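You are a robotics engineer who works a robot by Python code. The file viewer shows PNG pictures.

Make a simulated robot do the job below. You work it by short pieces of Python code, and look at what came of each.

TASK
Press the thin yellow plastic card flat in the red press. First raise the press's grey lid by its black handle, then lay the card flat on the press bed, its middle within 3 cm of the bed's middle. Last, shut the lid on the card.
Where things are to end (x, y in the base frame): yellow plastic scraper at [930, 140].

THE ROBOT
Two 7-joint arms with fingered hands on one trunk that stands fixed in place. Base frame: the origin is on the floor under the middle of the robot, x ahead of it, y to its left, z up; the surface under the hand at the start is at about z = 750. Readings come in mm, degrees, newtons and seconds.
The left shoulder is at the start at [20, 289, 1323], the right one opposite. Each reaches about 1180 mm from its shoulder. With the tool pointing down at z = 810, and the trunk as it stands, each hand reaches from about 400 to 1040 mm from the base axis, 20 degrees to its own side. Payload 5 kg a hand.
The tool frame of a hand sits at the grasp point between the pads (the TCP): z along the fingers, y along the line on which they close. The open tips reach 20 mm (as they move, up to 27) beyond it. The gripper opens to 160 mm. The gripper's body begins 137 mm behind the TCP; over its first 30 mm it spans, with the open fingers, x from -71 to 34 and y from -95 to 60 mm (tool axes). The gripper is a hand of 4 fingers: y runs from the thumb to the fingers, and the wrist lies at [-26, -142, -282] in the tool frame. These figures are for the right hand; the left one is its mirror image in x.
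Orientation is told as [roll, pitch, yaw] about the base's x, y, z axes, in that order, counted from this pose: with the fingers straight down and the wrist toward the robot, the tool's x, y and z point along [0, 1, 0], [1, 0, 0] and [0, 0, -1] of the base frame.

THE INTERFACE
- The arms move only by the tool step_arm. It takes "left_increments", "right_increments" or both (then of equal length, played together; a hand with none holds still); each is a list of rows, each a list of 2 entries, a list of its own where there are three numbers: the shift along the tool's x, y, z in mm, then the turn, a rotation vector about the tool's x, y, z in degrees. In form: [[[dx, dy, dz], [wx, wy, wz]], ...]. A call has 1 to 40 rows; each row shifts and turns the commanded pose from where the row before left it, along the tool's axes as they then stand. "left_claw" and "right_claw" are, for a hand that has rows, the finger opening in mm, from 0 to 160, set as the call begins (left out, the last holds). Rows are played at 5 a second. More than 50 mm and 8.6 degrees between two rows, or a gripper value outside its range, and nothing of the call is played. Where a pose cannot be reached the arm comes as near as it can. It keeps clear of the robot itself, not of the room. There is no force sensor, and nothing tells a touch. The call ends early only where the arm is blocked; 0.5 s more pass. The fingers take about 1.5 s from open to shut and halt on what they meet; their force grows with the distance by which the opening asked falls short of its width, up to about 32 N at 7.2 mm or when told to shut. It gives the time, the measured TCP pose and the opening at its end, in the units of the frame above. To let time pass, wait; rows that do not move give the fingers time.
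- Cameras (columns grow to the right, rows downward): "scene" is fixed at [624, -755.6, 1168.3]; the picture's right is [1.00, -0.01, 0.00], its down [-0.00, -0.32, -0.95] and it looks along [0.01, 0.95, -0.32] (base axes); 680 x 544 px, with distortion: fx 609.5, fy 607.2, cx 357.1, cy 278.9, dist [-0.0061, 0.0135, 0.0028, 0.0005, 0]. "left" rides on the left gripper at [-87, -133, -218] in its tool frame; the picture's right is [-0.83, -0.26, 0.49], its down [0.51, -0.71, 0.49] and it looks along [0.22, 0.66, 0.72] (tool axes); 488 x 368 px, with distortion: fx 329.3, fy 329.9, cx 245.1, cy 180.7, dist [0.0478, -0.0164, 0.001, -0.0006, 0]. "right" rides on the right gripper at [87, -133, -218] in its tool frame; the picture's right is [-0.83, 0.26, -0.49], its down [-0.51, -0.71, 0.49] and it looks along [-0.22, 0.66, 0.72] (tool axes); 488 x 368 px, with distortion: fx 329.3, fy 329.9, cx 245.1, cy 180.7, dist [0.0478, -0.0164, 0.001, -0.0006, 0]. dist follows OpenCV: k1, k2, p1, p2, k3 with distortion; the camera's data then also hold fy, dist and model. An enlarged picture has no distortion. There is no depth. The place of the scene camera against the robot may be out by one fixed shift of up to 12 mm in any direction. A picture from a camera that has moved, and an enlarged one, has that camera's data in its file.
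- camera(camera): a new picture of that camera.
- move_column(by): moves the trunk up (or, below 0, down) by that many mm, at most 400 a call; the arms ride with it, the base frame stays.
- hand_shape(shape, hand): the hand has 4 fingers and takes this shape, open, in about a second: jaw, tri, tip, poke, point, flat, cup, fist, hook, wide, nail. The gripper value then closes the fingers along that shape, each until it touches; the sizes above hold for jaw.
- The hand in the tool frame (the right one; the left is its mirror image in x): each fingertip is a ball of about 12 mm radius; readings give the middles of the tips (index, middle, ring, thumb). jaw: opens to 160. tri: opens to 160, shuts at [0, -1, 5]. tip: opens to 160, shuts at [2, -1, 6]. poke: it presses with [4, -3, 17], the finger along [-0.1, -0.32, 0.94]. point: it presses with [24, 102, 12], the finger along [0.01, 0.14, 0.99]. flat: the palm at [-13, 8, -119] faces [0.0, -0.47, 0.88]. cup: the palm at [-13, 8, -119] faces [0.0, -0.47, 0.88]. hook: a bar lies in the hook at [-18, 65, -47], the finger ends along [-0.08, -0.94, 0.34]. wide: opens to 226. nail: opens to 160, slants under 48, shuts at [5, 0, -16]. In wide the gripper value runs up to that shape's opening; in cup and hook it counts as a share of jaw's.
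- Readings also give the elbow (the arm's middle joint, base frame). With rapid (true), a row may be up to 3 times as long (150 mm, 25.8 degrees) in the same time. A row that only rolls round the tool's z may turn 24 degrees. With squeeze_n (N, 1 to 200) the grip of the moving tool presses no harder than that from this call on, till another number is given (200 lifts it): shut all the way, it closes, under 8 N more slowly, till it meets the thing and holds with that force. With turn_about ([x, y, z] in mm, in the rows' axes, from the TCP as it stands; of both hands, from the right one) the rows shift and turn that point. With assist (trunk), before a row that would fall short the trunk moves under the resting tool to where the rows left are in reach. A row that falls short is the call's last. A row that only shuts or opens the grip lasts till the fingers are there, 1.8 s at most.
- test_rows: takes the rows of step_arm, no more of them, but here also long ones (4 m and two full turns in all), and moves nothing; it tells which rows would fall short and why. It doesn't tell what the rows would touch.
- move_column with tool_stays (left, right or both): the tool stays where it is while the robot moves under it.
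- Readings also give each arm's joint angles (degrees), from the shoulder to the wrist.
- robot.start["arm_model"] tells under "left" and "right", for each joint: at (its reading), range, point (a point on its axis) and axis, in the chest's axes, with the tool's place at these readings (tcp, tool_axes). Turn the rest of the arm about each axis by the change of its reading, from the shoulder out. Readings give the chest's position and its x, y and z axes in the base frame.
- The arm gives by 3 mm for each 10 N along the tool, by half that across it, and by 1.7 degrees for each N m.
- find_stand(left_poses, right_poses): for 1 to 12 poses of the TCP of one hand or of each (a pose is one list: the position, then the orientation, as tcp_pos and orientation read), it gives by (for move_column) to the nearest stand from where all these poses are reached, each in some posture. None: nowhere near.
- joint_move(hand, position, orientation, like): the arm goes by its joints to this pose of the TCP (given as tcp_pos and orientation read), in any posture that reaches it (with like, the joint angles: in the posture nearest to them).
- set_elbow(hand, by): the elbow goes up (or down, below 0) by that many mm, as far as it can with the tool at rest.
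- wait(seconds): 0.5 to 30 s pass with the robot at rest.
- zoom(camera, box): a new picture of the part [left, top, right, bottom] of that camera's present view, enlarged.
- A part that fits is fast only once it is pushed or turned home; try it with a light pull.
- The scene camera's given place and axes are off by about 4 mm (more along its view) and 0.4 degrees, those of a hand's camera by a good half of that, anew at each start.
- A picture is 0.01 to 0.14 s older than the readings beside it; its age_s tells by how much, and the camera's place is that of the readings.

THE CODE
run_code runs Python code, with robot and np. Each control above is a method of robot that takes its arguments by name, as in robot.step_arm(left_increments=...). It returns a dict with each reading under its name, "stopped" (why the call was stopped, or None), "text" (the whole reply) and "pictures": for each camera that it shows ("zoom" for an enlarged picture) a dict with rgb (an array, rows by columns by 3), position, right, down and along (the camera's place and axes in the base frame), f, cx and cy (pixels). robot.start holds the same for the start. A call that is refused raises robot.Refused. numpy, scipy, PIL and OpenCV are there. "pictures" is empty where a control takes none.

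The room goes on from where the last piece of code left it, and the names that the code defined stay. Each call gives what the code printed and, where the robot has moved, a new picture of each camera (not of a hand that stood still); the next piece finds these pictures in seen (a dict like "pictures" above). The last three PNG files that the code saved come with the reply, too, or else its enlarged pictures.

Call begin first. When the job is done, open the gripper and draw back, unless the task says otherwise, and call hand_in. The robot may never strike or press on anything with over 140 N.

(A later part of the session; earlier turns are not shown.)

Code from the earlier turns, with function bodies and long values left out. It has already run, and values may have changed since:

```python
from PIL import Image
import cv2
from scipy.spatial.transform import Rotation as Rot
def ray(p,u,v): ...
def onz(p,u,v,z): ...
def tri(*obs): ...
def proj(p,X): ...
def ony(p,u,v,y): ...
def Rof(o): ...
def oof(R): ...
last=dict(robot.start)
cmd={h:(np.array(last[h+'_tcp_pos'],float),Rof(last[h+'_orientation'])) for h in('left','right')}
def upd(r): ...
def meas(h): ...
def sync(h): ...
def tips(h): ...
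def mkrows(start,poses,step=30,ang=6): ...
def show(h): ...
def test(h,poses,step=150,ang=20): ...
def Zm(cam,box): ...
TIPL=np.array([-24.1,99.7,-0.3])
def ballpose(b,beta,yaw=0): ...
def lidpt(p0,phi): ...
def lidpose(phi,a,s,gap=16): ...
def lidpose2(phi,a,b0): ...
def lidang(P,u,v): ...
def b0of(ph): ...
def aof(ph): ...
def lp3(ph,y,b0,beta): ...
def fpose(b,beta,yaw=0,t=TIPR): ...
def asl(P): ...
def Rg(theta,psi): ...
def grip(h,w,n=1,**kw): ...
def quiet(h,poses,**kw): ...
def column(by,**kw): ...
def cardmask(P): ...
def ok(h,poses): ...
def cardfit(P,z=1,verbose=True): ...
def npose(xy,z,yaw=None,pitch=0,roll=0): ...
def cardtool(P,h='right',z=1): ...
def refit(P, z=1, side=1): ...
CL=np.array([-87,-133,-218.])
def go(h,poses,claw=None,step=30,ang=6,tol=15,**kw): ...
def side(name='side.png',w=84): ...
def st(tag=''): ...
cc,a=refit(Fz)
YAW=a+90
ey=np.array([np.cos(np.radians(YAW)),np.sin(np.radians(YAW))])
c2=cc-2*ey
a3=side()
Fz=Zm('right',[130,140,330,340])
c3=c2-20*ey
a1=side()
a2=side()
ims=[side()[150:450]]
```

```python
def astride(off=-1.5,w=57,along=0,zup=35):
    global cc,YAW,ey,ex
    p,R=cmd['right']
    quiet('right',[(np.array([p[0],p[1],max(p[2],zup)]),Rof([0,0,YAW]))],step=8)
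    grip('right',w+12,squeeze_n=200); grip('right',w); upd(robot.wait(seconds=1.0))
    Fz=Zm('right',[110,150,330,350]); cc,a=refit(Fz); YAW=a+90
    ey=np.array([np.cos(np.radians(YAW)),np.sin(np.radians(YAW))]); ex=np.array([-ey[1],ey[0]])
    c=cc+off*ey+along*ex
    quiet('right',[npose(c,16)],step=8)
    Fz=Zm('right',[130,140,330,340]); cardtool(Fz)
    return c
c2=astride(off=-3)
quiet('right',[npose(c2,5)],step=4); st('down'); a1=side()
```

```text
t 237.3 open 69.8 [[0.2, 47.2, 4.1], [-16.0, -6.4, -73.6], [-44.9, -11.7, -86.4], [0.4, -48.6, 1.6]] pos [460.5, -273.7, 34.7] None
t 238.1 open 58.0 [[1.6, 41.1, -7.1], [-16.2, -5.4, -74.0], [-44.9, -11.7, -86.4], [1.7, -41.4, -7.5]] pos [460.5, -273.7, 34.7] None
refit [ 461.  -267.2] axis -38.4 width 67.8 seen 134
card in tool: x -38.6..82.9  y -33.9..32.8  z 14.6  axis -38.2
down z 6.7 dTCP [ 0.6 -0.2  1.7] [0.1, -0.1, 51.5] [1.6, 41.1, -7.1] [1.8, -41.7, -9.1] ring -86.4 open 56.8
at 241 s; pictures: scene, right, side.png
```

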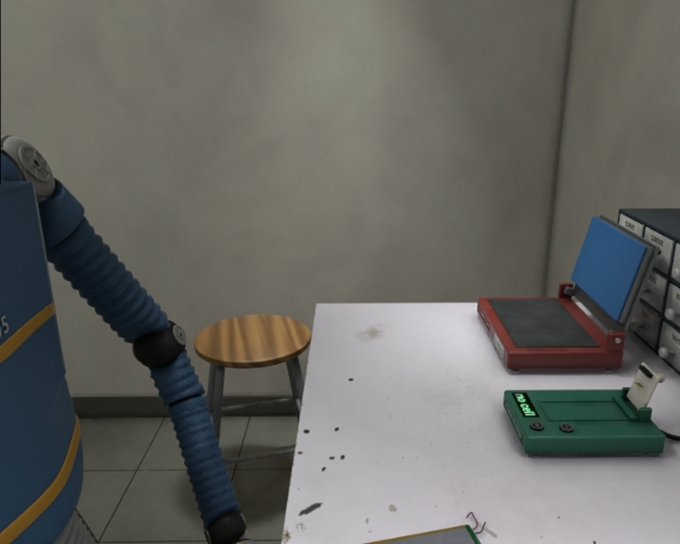

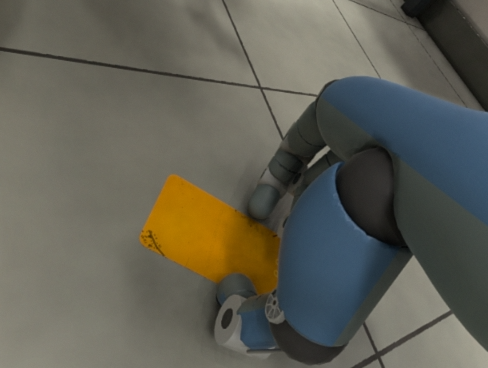

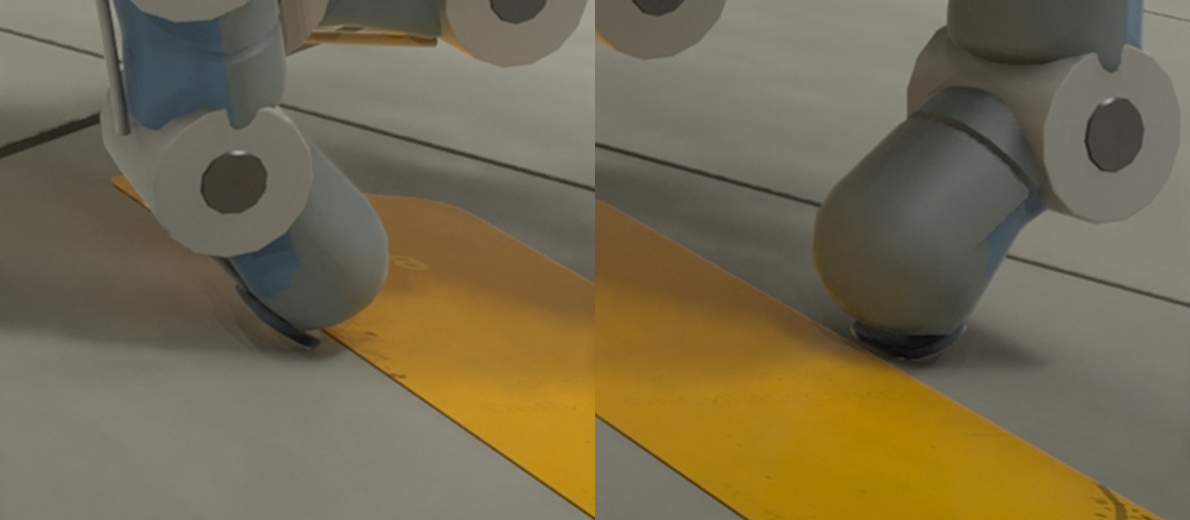

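```python
def tilt(c,z,th,piv=np.array([3,33.5,4.5])):
    p,R=npose(c,z); W=p+R@piv; _,R2=npose(c,z,pitch=th); return (W-R2@piv,R2)
quiet('right',[npose(c2,-1.5)],step=3)
grip('right',53,n=4,squeeze_n=15); grip('right',49,n=3); grip('right',0,n=3,squeeze_n=6); st('pinched')
quiet('right',[npose(c2,1.5)],step=2); st('1.5'); ims=[side()[150:450]]
for th in (3,6):
    quiet('right',[tilt(c2,1.5,th)],step=2,ang=1); st(th); ims.append(side()[150:450])
    if last['right_opening']<50: break
Image.fromarray(np.vstack(ims)).save('side.png')
```

```text
t 243.8 open 54.1 [[2.6, 37.9, -8.7], [-14.7, -4.2, -84.3], [-44.8, -9.3, -96.9], [2.9, -39.8, -10.7]] pos [463.9, -268.4, 4.6] None
t 244.6 open 54.1 [[2.6, 37.9, -8.7], [-15.4, -3.7, -81.8], [-45.0, -10.2, -94.6], [2.9, -39.8, -10.7]] pos [463.9, -268.5, 4.6] None
t 245.9 open 54.1 [[2.6, 37.9, -8.7], [-15.0, -5.0, -85.9], [-44.0, -9.1, -98.0], [2.9, -39.8, -10.7]] pos [463.9, -268.5, 4.6] None
pinched z 4.6 dTCP [2.8 2.6 6.1] [0.1, -0.5, 51.4] [2.6, 37.9, -8.7] [2.9, -39.8, -10.7] ring -98.0 open 54.1
1.5 z 4.9 dTCP [2.4 2.2 3.4] [0.1, -0.8, 51.5] [3.4, 39.0, -8.9] [2.2, -39.3, -11.2] ring -99.3 open 54.3
3 z 5.3 dTCP [3.5 3.1 2.1] [0.1, 2.0, 51.5] [2.6, 38.3, -9.5] [1.9, -39.9, -10.6] ring -99.3 open 54.3
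6 z 7.8 dTCP [3.9 1.4 2.8] [0.0, 5.0, 51.7] [2.6, 38.3, -9.5] [1.9, -39.9, -10.6] ring -99.3 open 54.3
at 249 s; pictures: scene, right, side.png
```

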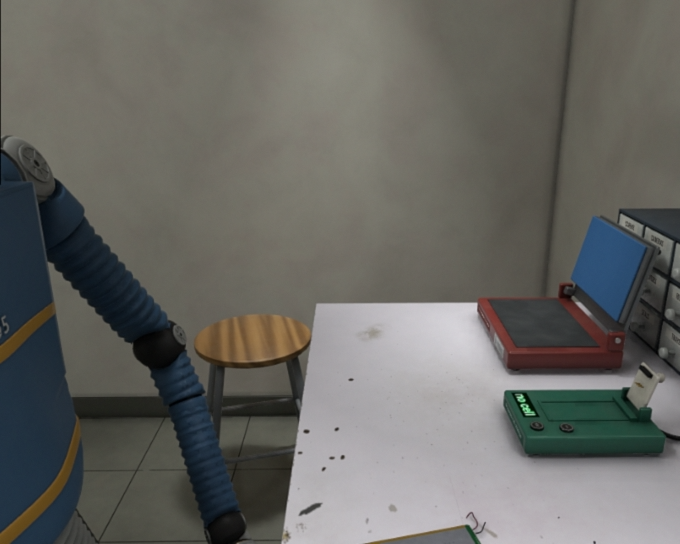

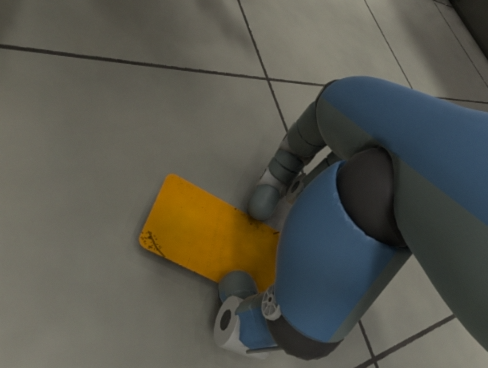

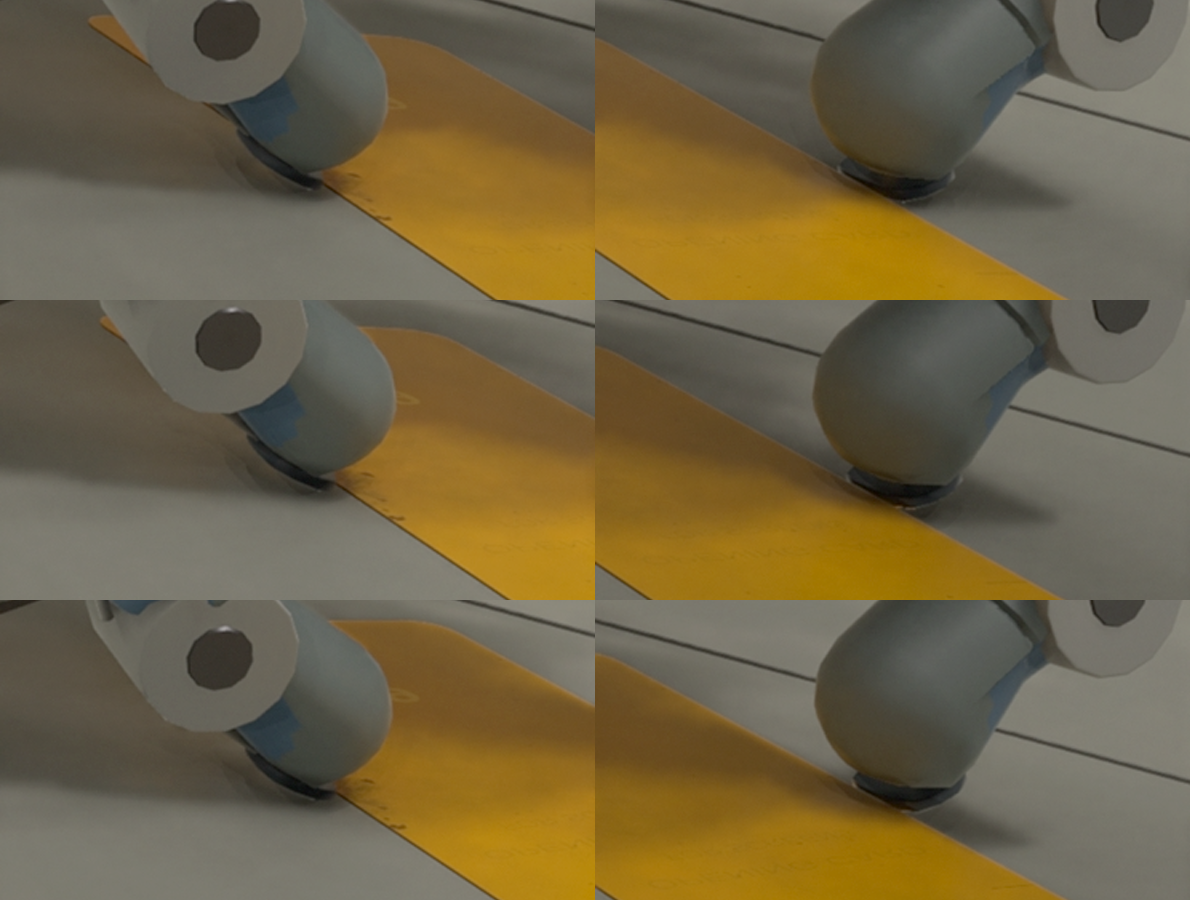

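```python
quiet('right',[tilt(c2,1.5,10)],step=2,ang=1); st(10)
def wide(w=130,name='wide.png',pt=None):
    P=robot.camera(camera='left')['pictures']['left']; p,R=meas('right')
    c=proj(P,(p+R@np.array([25,0,5])) if pt is None else pt); hh=w*368/488
    x0=np.clip(c[0]-w/2,0,488-w); y0=np.clip(c[1]-hh/2,0,368-hh)
    Q=Zm('left',[x0,y0,x0+w,y0+hh]); im=np.rot90(Q['rgb'],-1); im=(255*(im/255.)**0.7).astype(np.uint8)
    Image.fromarray(cv2.resize(im,None,fx=1.8,fy=1.8,interpolation=cv2.INTER_CUBIC)).save(name); return Q
wide(170);
```

```text
10 z 9.7 dTCP [2.3 1.  2.5] [0.2, 9.1, 51.7] [3.2, 37.9, -10.4] [2.3, -40.1, -10.7] ring -99.3 open 54.0
at 250 s; pictures: scene, right, wide.png
```

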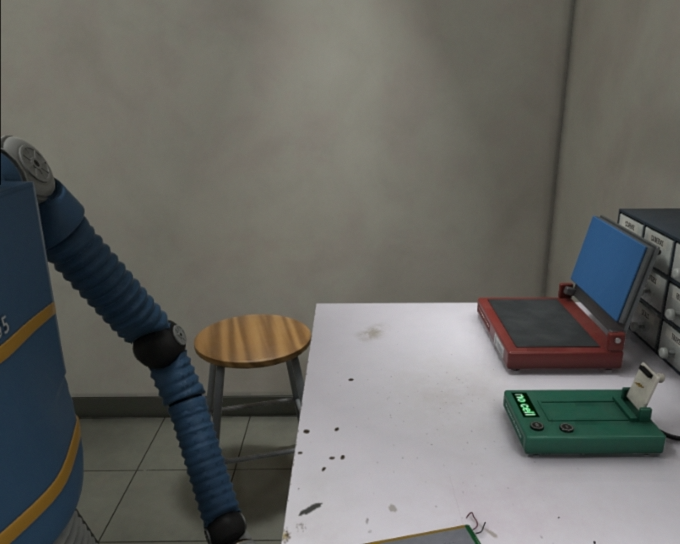

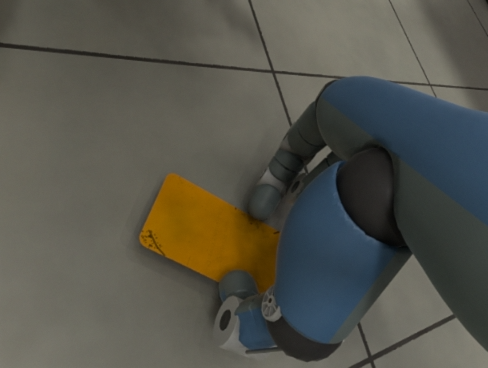

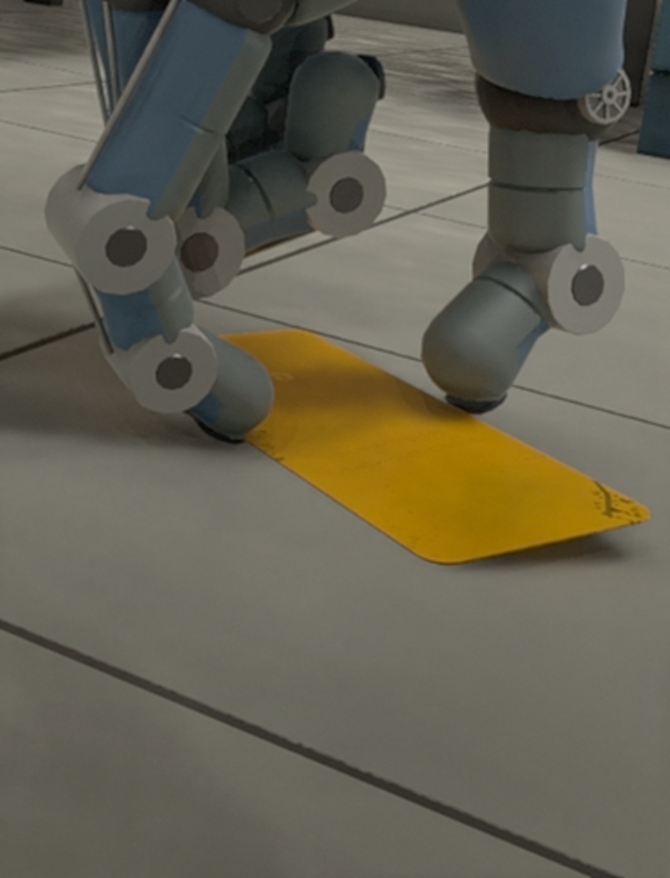

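```python
for o in ([0,0,0],[0,-5,0],[0,-10,0],[0,0,10],[0,-5,10],[0,-10,10]):
    print('bed',o,robot.find_stand(right_poses=[[922,140,800]+o,[900,140,880]+o])['text'])
def scoop(b,A,head):
    # left index, palm up; finger A degrees below level, pointing along heading 'head'; b = middle of the tip
    R=Rot.from_euler('z',head+180,degrees=True).as_matrix()@Rof([0,90-(A-8),0]); return (np.array(b,float)-R@TIPL,R)
p,R=scoop([486,-35,15],35,-80); print(p,oof(R),'finger dir',R@np.array([0,0.14,0.99]),'wrist',p+R@np.array([26,-142,-282]),'cam',p+R@CL)
for ctr,psi in (([500,-120],10),([490,-130],25),([480,-150],30),([480,-170],20)):
    e=np.array([-np.sin(np.radians(psi)),np.cos(np.radians(psi))]); b=np.array(ctr)+88*e
    print(ctr,psi,'right',ok('right',[npose(ctr,5,psi),npose(ctr,5,psi,pitch=10),npose(ctr,60,psi)])[0],'left',[robot.find_stand(left_poses=[asl(scoop([*b,12],35,psi-90+d))])['text'] for d in (0,-20,20)])
```

```text
bed [0, 0, 0] by: None
bed [0, -5, 0] by: None
bed [0, -10, 0] by: None
bed [0, 0, 10] by: None
bed [0, -5, 10] by: None
bed [0, -10, 10] by: 100.0
[470.2 -84.  103.7] [  0.  63. 100.] finger dir [ 0.1 -0.8 -0.6] wrist [412.1  95.4 358.2] cam [532.6  62.9 321.2]
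[500, -120] 10 right True left ['by: 0.0', 'by: 0.0', 'by: 0.0']
[490, -130] 25 right True left ['by: 0.0', 'by: 0.0', 'by: 0.0']
[480, -150] 30 right True left ['by: None', 'by: 0.0', 'by: None']
[480, -170] 20 right True left ['by: 0.0', 'by: 0.0', 'by: 0.0']
at 250 s; pictures: scene
```

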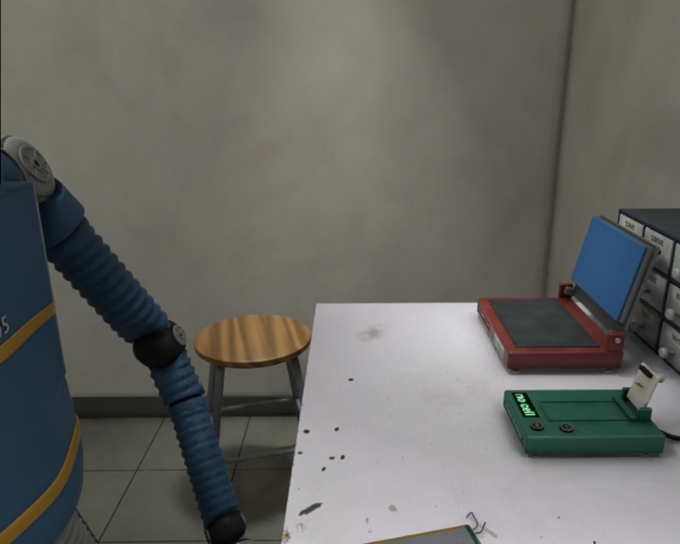

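```python
quiet('right',[tilt(c2,1.5,2)],step=2,ang=1); st(2)
sync('left')
PS=15; CT=np.array([495.,-135.]); e=np.array([-np.sin(np.radians(PS)),np.cos(np.radians(PS))])
hov=scoop([*(CT+170*e),90],35,PS-90); print(hov[0],oof(hov[1]))
print(ok('left',[([500,60,200],cmd['left'][1]),hov])[1])
for mid in ([0,10,-20],[0,20,30]):
    print(ok('left',[([500,80,180],cmd['left'][1]),([470,100,170],mid),([460,60,170],[0,40,80]),hov])[1])
```

```text
2 z 5.3 dTCP [2.2 3.  2.6] [0.0, 1.2, 51.4] [3.2, 37.9, -10.4] [2.3, -40.1, -10.7] ring -99.3 open 54.0
[439.5 -21.  178.7] [  0.  63. 105.]
every row is in reach
left fingertips at the last pose, as now bent (base frame): [[450.0, 28.0, 90.0], [404.0, 47.0, 229.0], [375.0, 45.0, 236.0], [452.0, 43.0, 155.0]]
every row is in reach
left fingertips at the last pose, as now bent (base frame): [[450.0, 28.0, 89.0], [404.0, 47.0, 229.0], [375.0, 45.0, 236.0], [452.0, 43.0, 155.0]]
left hand would fall short: row 3, 4, 5, 6, 7, 8, 9, 10, 11, 12 (row 3: the arm would meet the robot's body; short by 5.0 mm and 17.0 degrees; another posture of the arm reaches the last pose; with assist the robot looks for a place from which the rows are in reach)
left fingertips at the last pose, as now bent (base frame): [[450.0, 28.0, 89.0], [404.0, 47.0, 229.0], [375.0, 45.0, 236.0], [452.0, 43.0, 155.0]]
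at 252 s; pictures: scene, right
```

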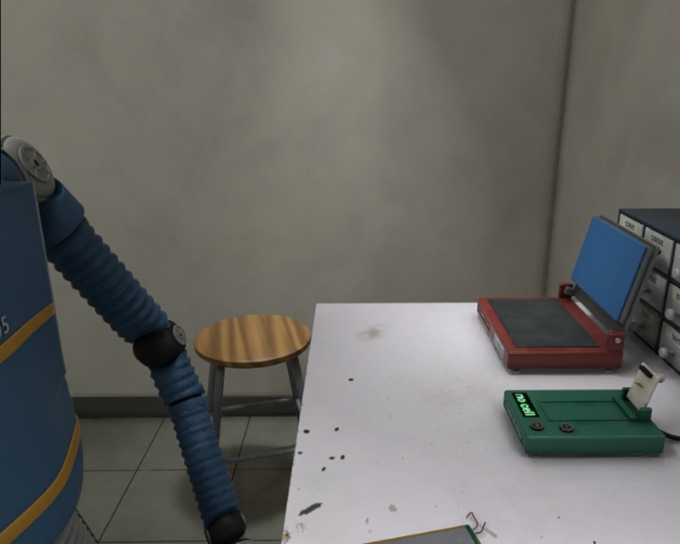

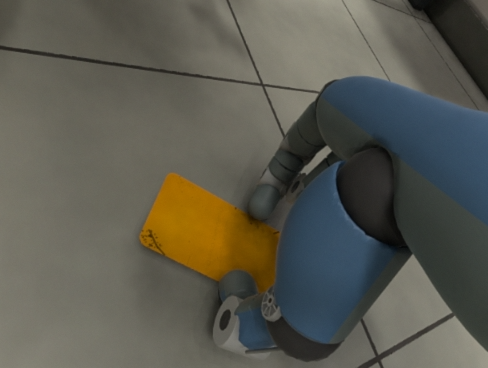

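```python
pl=[([500,60,200],cmd['left'][1]),hov]
rows,_=mkrows(cmd['left'],pl,40,20); p,R=cmd['left']
for d_,w_ in rows:
    p=p+R@np.array(d_); R=R@Rot.from_rotvec(np.radians(w_)).as_matrix(); print('wrist',p+R@np.array([26,-142,-282]),'tip',p+R@TIPL)
r=go('left',pl,step=20,ang=6); print(tips('left')[0]); st()
```

```text
wrist [347.  269.1 296.2] tip [490.9 -45.1 151.8]
wrist [337.  272.7 325.1] tip [481.  -41.5 180.7]
wrist [327.1 276.3 353.9] tip [471.  -37.9 209.5]
wrist [339.7 279.6 353.1] tip [443.2 -39.4 186.4]
wrist [353.9 277.8 357.6] tip [421.9 -34.2 161.8]
wrist [367.5 269.9 366.9] tip [408.4 -23.8 138. ]
wrist [378.3 255.7 379.6] tip [403.3 -10.2 117.1]
wrist [384.7 235.8 394.3] tip [406.4   4.2 100.7]
wrist [385.2 210.9 409.3] tip [416.7  17.   90.4]
wrist [379.  182.6 422.8] tip [432.3  26.   86.8]
wrist [366.  152.7 433.2] tip [451.   29.2  90. ]
left t 258.8 pos [440.2, -22.4, 178.7] ori [-0.1, 63.1, 104.5] open 153.4 | cmd [439.5 -21.  178.7] [  0.  63. 105.] | stopped None
   joints [56.1, 22.0, 52.0, 86.9, -156.0, -22.2, -140.8] elbow [362.3, 432.5, 743.3]
[450.7  26.9  89.9]
 z 5.2 dTCP [2.2 3.1 2.5] [0.0, 1.2, 51.4] [3.2, 37.9, -10.4] [2.3, -40.1, -10.7] ring -99.3 open 54.0
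at 259 s; pictures: scene, left
```

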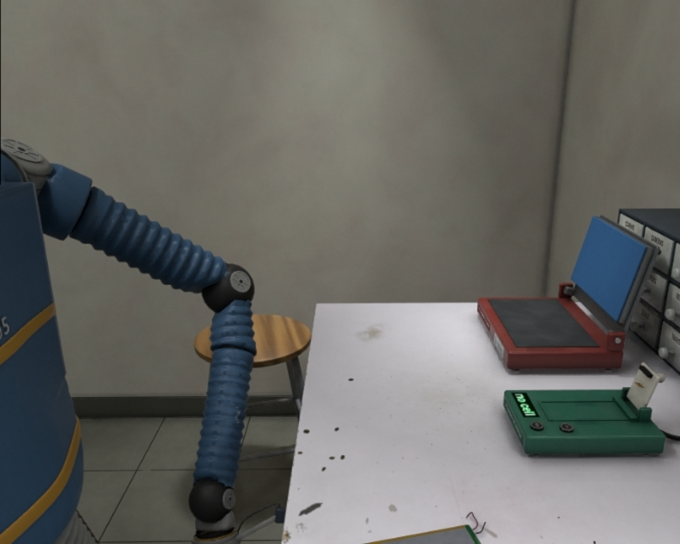

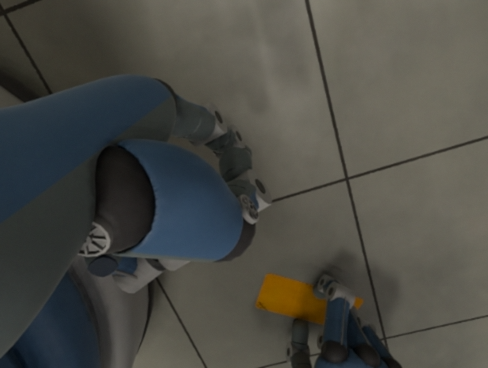

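```python
def npose2(c,z,yaw,th,piv=np.array([3,33.5,4.5])):
    p,R=npose(c,z,yaw); W=p+R@piv; _,R2=npose(c,z,yaw,pitch=th); return (W-R2@piv,R2)
Y0=YAW; c0=np.array(c2)
for f in (0.25,0.5,0.75,1.0):
    r=quiet('right',[npose2(c0+(CT-c0)*f,1.0,Y0+(PS-Y0)*f,1)],step=4,ang=1.5); st(f)
    if last['right_opening']<50 or r['stopped']: break
else:
    YAW=PS; c2=CT.copy()
Fz=Zm('right',[110,140,330,340]); cardtool(Fz); refit(Fz)
```

```text
0.25 z 3.9 dTCP [ 0.6 -2.3  2.3] [0.0, 0.4, 42.7] [3.1, 36.3, -10.1] [1.1, -41.8, -10.5] ring -99.3 open 54.2
0.5 z 5.1 dTCP [ 1.7 -2.6  3.5] [0.4, 0.6, 33.4] [3.1, 36.3, -10.1] [2.7, -41.4, -10.0] ring -99.3 open 54.2
0.75 z 4.4 dTCP [ 0.6 -0.7  2.8] [0.3, 0.3, 23.9] [3.1, 36.3, -10.1] [2.7, -41.4, -10.0] ring -99.3 open 54.2
1.0 z 5.0 dTCP [-0.4 -0.7  3.4] [0.1, 0.5, 14.8] [3.1, 36.3, -10.1] [2.7, -41.4, -10.0] ring -99.3 open 54.2
card in tool: x -34.1..81.7  y -32.5..34.5  z 4.0  axis -72.2
refit [ 498.3 -136.3] axis -72.2 width 68.1 seen 114
at 268 s; pictures: scene, right, 655_zoom.png
```

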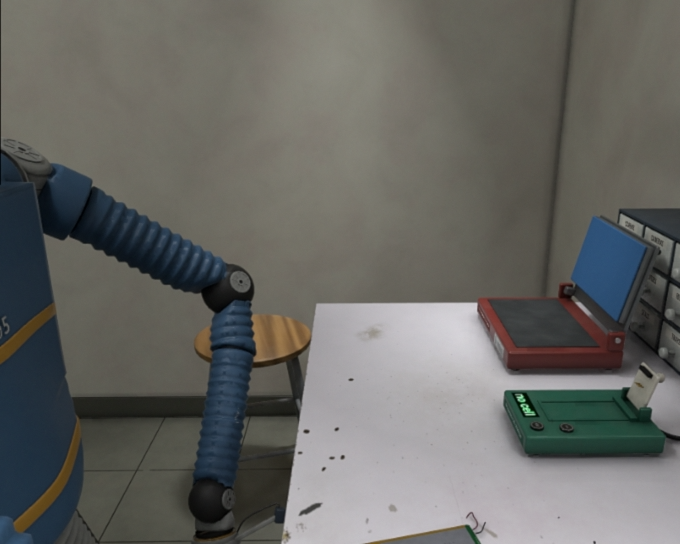

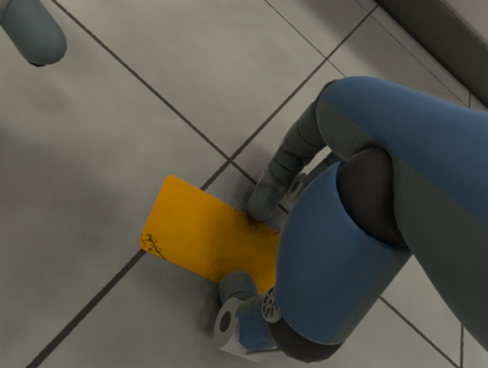

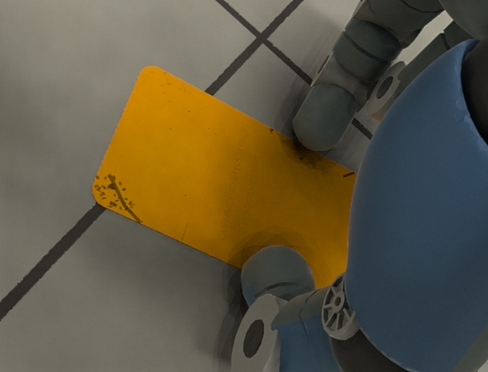

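```python
TIPL=np.array(last['left_fingertips'][0]); print(TIPL)
cc,a=refit(Fz); e=np.array([-np.cos(np.radians(a)),-np.sin(np.radians(a))]); nrm=np.array([e[1],-e[0]]); print(e,nrm)
END=cc+78*e; HEAD=a
def lst(tag=''):
    print(tag,'L tip',tips('left')[0],'dTCP',meas('left')[0]-cmd['left'][0],last['left_orientation'],last['left_fingertips'][0])
b=END+32*e-4*nrm
quiet('left',[scoop([*b,40],35,HEAD)],step=12); lst()
for z in (25,19,16,14,12):
    quiet('left',[scoop([*b,z],35,HEAD)],step=5); lst(z)
st()
Fz=Zm('right',[60,130,240,300])
P=robot.camera(camera='left')['pictures']['left']; c=proj(P,[*END,0]); print(c)
Fl=Zm('left',[c[0]-80,c[1]-60,c[0]+80,c[1]+60])
```

```text
[-22.5  99.6   0. ]
refit [ 498.3 -136.3] axis -72.2 width 68.1 seen 114
[-0.3  1. ] [1.  0.3]
 L tip [460.9 -32.   38.2] dTCP [ 0.2  0.8 -1.8] [0.0, 63.0, 107.9] [-22.5, 99.6, 0.0]
25 L tip [461.  -33.9  25.2] dTCP [ 0.2 -1.   0.3] [0.0, 63.1, 107.8] [-22.5, 99.6, 0.0]
19 L tip [460.7 -33.   18.8] dTCP [-0.1 -0.1 -0.1] [0.0, 63.1, 107.9] [-22.5, 99.6, 0.0]
16 L tip [461.8 -34.   15.4] dTCP [ 1.2 -1.3 -0.6] [-0.1, 63.0, 108.0] [-22.5, 99.6, 0.0]
14 L tip [462.4 -32.1  16.4] dTCP [1.7 0.1 1.3] [-0.2, 62.9, 107.8] [-22.6, 98.9, -0.8]
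12 L tip [463.1 -33.1  13.6] dTCP [ 0.6 -0.1 -0.7] [-0.3, 62.3, 107.8] [-24.0, 97.2, 0.9]
 z 4.6 dTCP [ 0.9 -0.5  3. ] [0.1, 0.5, 14.8] [3.1, 36.3, -10.1] [2.7, -41.4, -10.0] ring -99.3 open 54.2
[259. 174.]
at 274 s; pictures: scene, left, 669_zoom.png, 671_zoom.png
```

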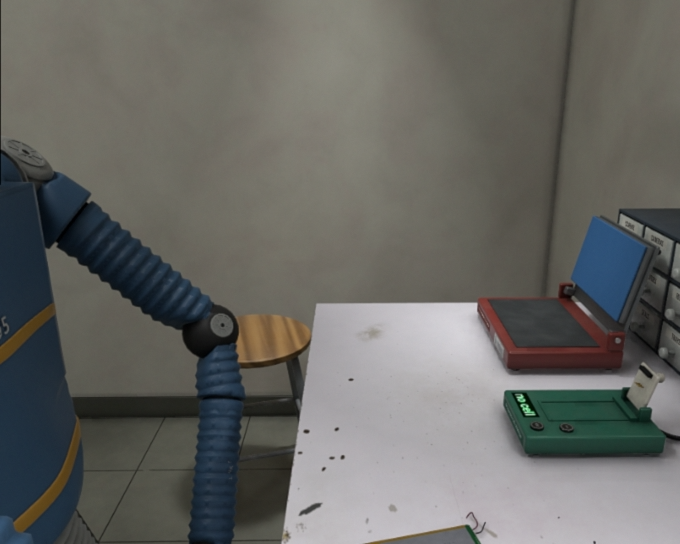

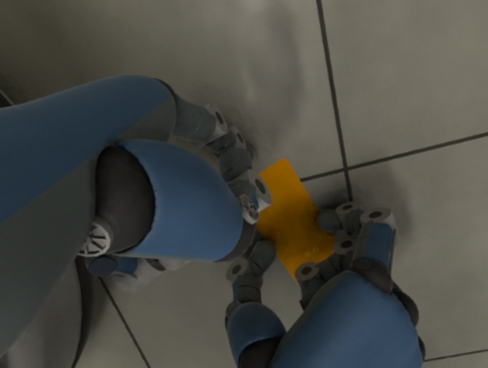

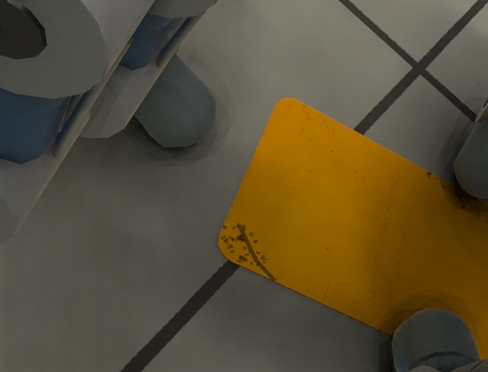

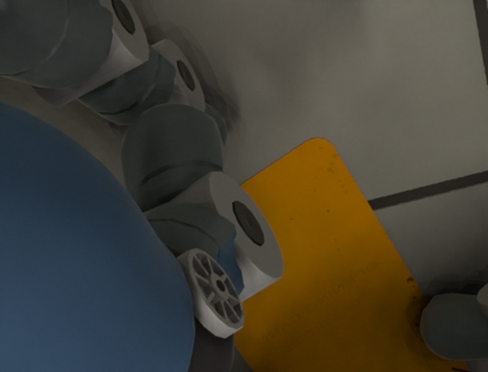

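```python
quiet('left',[scoop([*b,20],35,HEAD)],step=4); quiet('left',[scoop([*b,20],28,HEAD)],step=6,ang=2)
b=END+20*e-4*nrm
quiet('left',[scoop([*b,20],28,HEAD)],step=5)
for z in (17,15,13.5):
    quiet('left',[scoop([*b,z],28,HEAD)],step=5); lst(z)
st()
def rview(name='rv.png',box=[95,150,195,250]):
    Q=Zm('right',box); im=(255*(Q['rgb']/255.)**0.7).astype(np.uint8).copy()
    t=tips('left')[0]; q=proj(Q,t); rad=12*Q['f']/((t-Q['position'])@Q['along'])
    cv2.circle(im,(int(q[0]),int(q[1])),int(rad),(255,0,0),1)
    nt=t+np.array([*(-6.5*e),0]); nt[2]=2; q=proj(Q,nt); cv2.circle(im,(int(q[0]),int(q[1])),2,(0,255,0),-1)
    im=cv2.resize(im,None,fx=1.6,fy=1.6,interpolation=cv2.INTER_CUBIC); Image.fromarray(im).save(name); return Q,im
Q,_=rview()
```

```text
17 L tip [468.1 -44.3  15.6] dTCP [ 1.6 -1.3  0.1] [-0.5, 69.9, 107.3] [-24.5, 101.3, 0.2]
15 L tip [468.4 -45.   13.6] dTCP [ 1.6 -1.1 -1.6] [-0.5, 69.9, 107.3] [-24.5, 99.3, 0.5]
13.5 L tip [464.3 -43.7  14. ] dTCP [-0.3 -0.1  0.4] [-0.5, 70.0, 107.3] [-22.5, 99.8, -0.5]
 z 4.6 dTCP [ 0.9 -0.4  3. ] [0.1, 0.5, 14.8] [2.8, 37.8, -9.7] [2.7, -41.4, -10.0] ring -99.3 open 54.3
at 279 s; pictures: scene, left, rv.png
```

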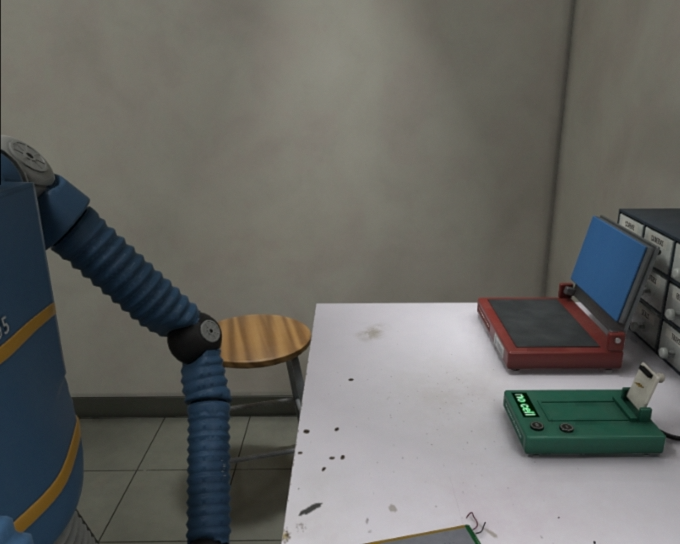

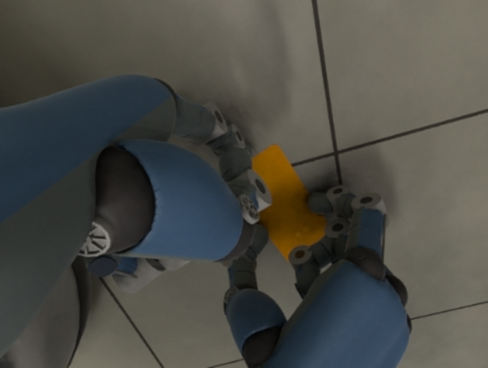

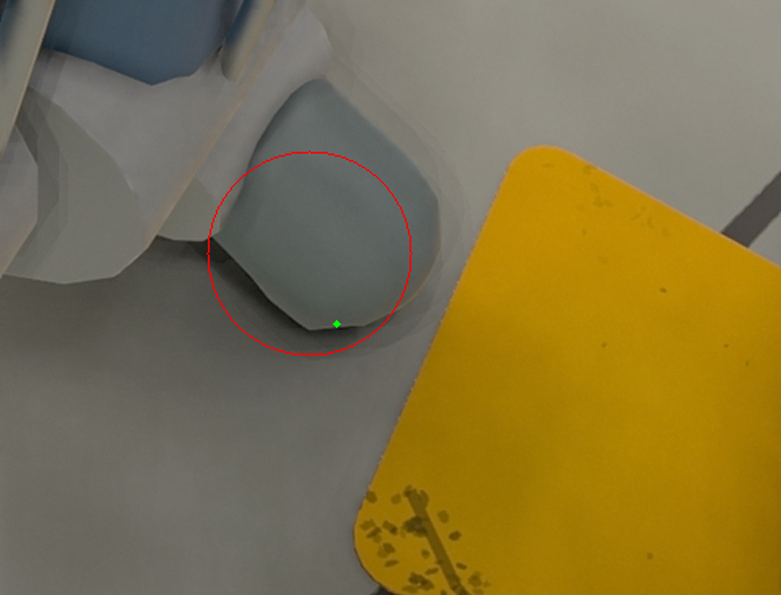

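```python
quiet('right',[npose2(CT,1.5,PS,7)],step=2,ang=1); st(7)
Q,i1=rview()
b1=b-7*e
quiet('left',[scoop([*b1,13.5],28,HEAD)],step=2); lst('adv7'); st()
Q,i2=rview()
Image.fromarray(np.hstack([i1,i2])).save('rv.png')
```

```text
7 z 8.1 dTCP [1.5 0.8 2.6] [0.5, 6.3, 15.0] [2.5, 37.2, -10.7] [2.7, -41.4, -10.0] ring -99.3 open 54.3
adv7 L tip [468.5 -46.5  14.3] dTCP [0.2 1.8 0. ] [-1.0, 69.1, 107.0] [-24.4, 99.7, -0.4]
 z 8.2 dTCP [1.5 0.8 2.7] [0.5, 6.4, 15.0] [2.5, 37.2, -10.7] [2.7, -41.4, -10.0] ring -99.3 open 54.3
at 282 s; pictures: scene, right, left, rv.png
```

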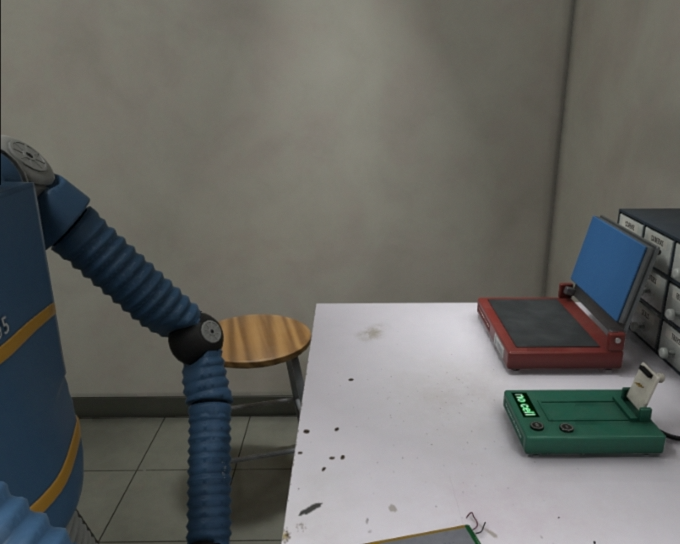

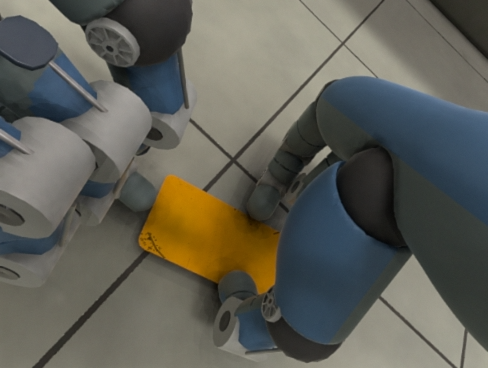

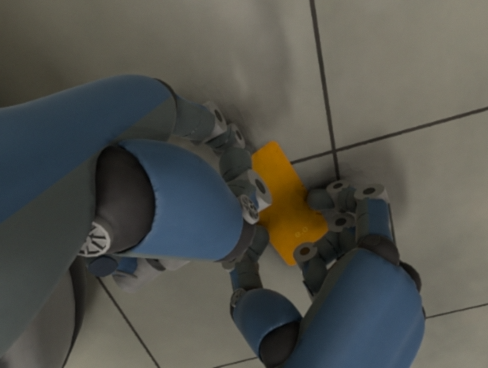

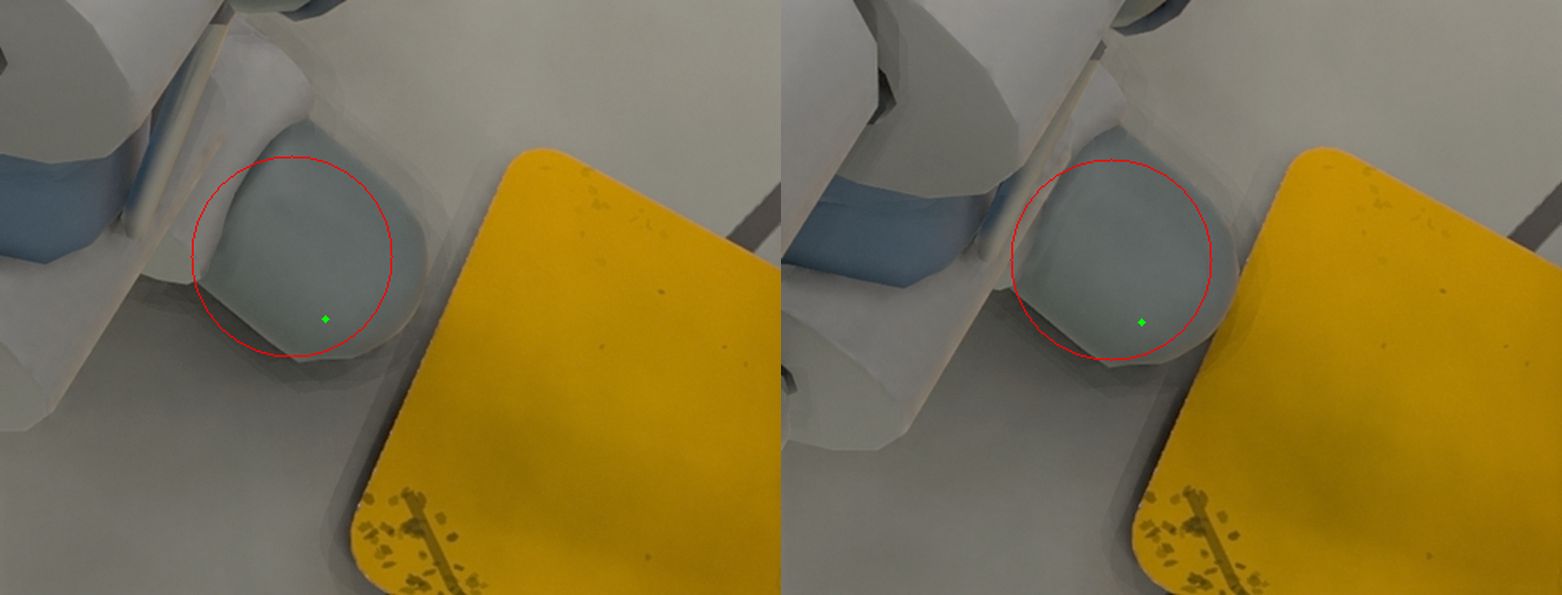

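```python
ims=[]
for adv in (12,17):
    b1=b-adv*e
    quiet('left',[scoop([*b1,13.5],28,HEAD)],step=1.5); lst(adv); st()
    ims.append(rview()[1])
    if last['right_opening']<50: break
Image.fromarray(np.hstack(ims)).save('rv.png')
```

```text
12 L tip [470.6 -50.4  13.5] dTCP [1.2 2.1 0.4] [-1.1, 68.4, 107.0] [-24.1, 101.0, 0.7]
 z 8.2 dTCP [1.5 0.8 2.7] [0.5, 6.4, 15.0] [2.5, 38.3, -10.5] [2.7, -41.4, -10.0] ring -99.3 open 54.3
17 L tip [470.  -53.2  15.9] dTCP [0.3 3.5 1.1] [-1.4, 68.1, 106.8] [-23.0, 99.8, -0.2]
 z 8.2 dTCP [1.6 0.7 2.7] [0.5, 6.3, 15.1] [3.0, 37.0, -9.7] [2.7, -41.4, -10.0] ring -99.3 open 54.3
at 284 s; pictures: scene, left, rv.png
```

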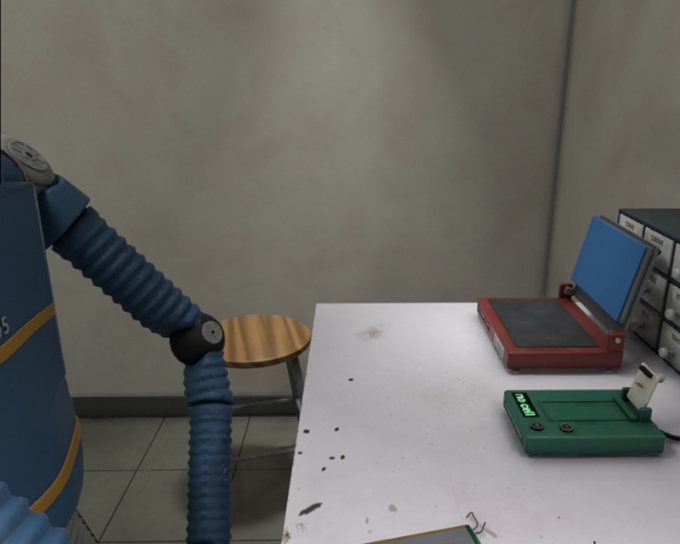

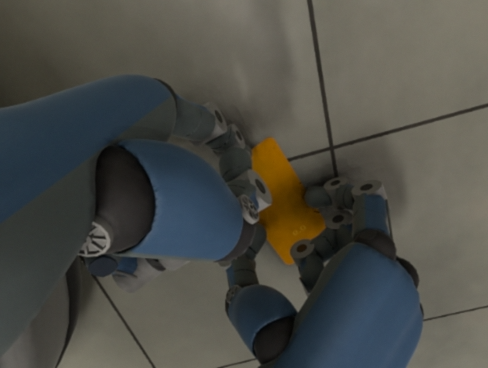

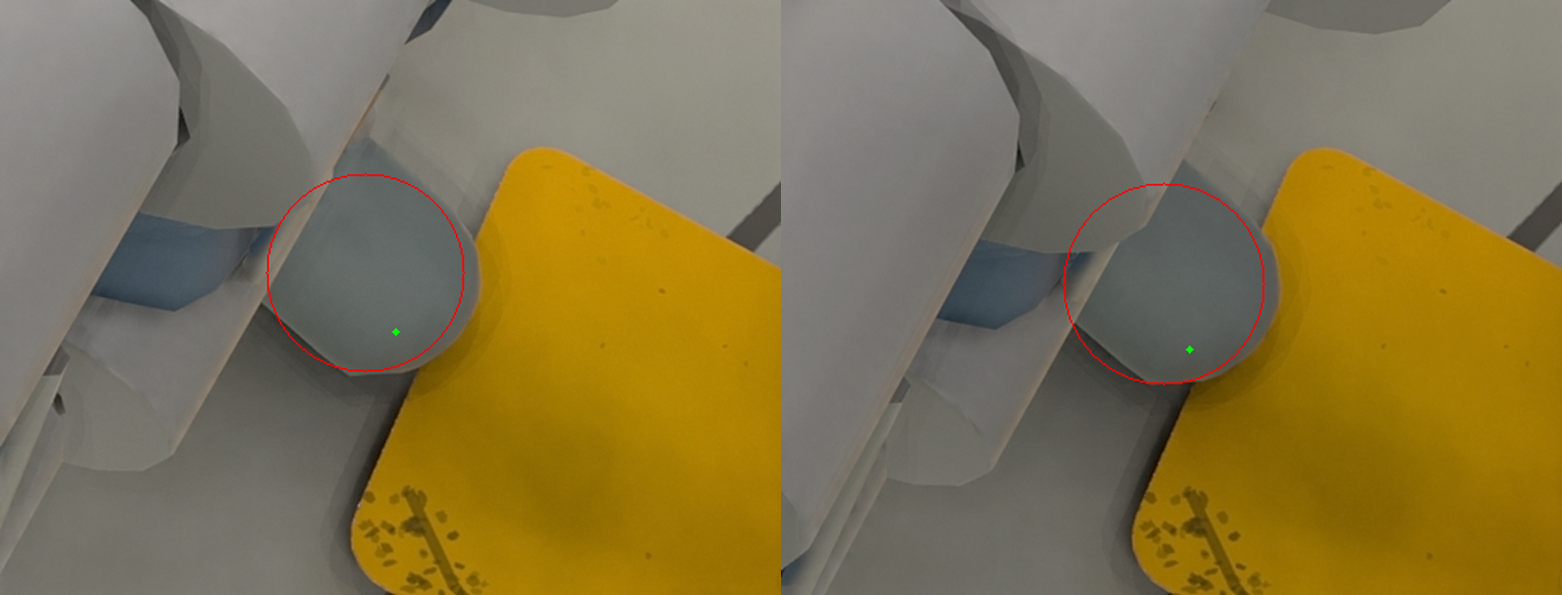

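```python
ims=[]
for z in (14.7,15.9):
    quiet('left',[scoop([*b1,z],28,HEAD)],step=0.6); lst(z); st()
    ims.append(rview()[1])
    if last['right_opening']<50: break
Image.fromarray(np.hstack(ims)).save('rv.png')
```

```text
14.7 L tip [469.9 -53.5  15.8] dTCP [ 0.3  3.3 -0.1] [-1.1, 68.1, 107.0] [-23.0, 99.8, -0.2]
 z 8.2 dTCP [1.6 0.7 2.7] [0.5, 6.3, 15.1] [3.0, 37.0, -9.7] [2.7, -41.4, -10.0] ring -99.3 open 54.3
15.9 L tip [471.6 -58.   14.2] dTCP [ 0.6 -0.3 -1.1] [-0.7, 69.0, 107.2] [-24.2, 101.0, 0.0]
 z 7.9 dTCP [3.5 0.5 2.4] [0.5, 6.4, 15.0] [3.3, 35.9, -10.7] [2.0, -35.1, -12.9] ring -99.3 open 53.6
at 286 s; pictures: scene, left, rv.png
```

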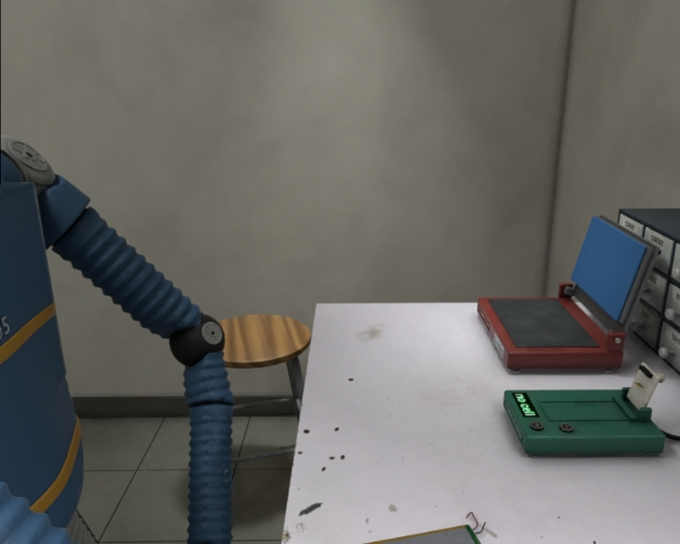

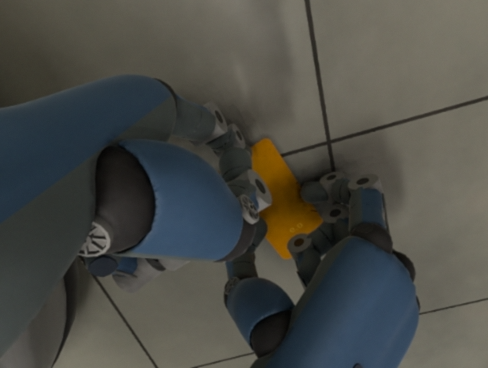

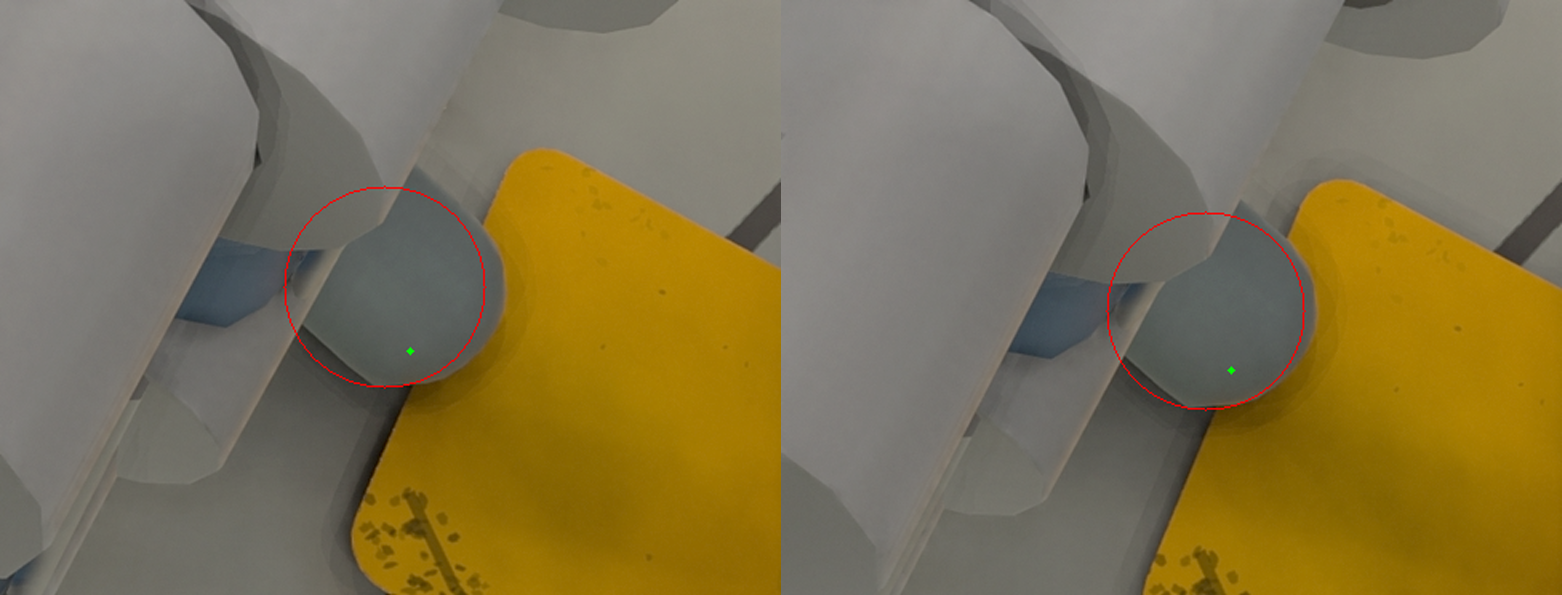

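```python
def gam(Q,s=1.6): return cv2.resize((255*(Q['rgb']/255.)**0.7).astype(np.uint8),None,fx=s,fy=s,interpolation=cv2.INTER_CUBIC)
A1=Zm('right',[115,155,315,320]); A2=Zm('left',[225,125,385,285])
Image.fromarray(gam(A1,2)).save('a.png'); Image.fromarray(gam(A2,2)).save('b.png')
cardtool(A1); cardfit(A2);
```

```text
card in tool: x -25.6..76.1  y -43.5..23.6  z 8.0  axis -72.2
card centre 507.8 -142.7  size 164.9 x 63.6  axis 85.1
at 289 s; pictures: a.png, b.png
```

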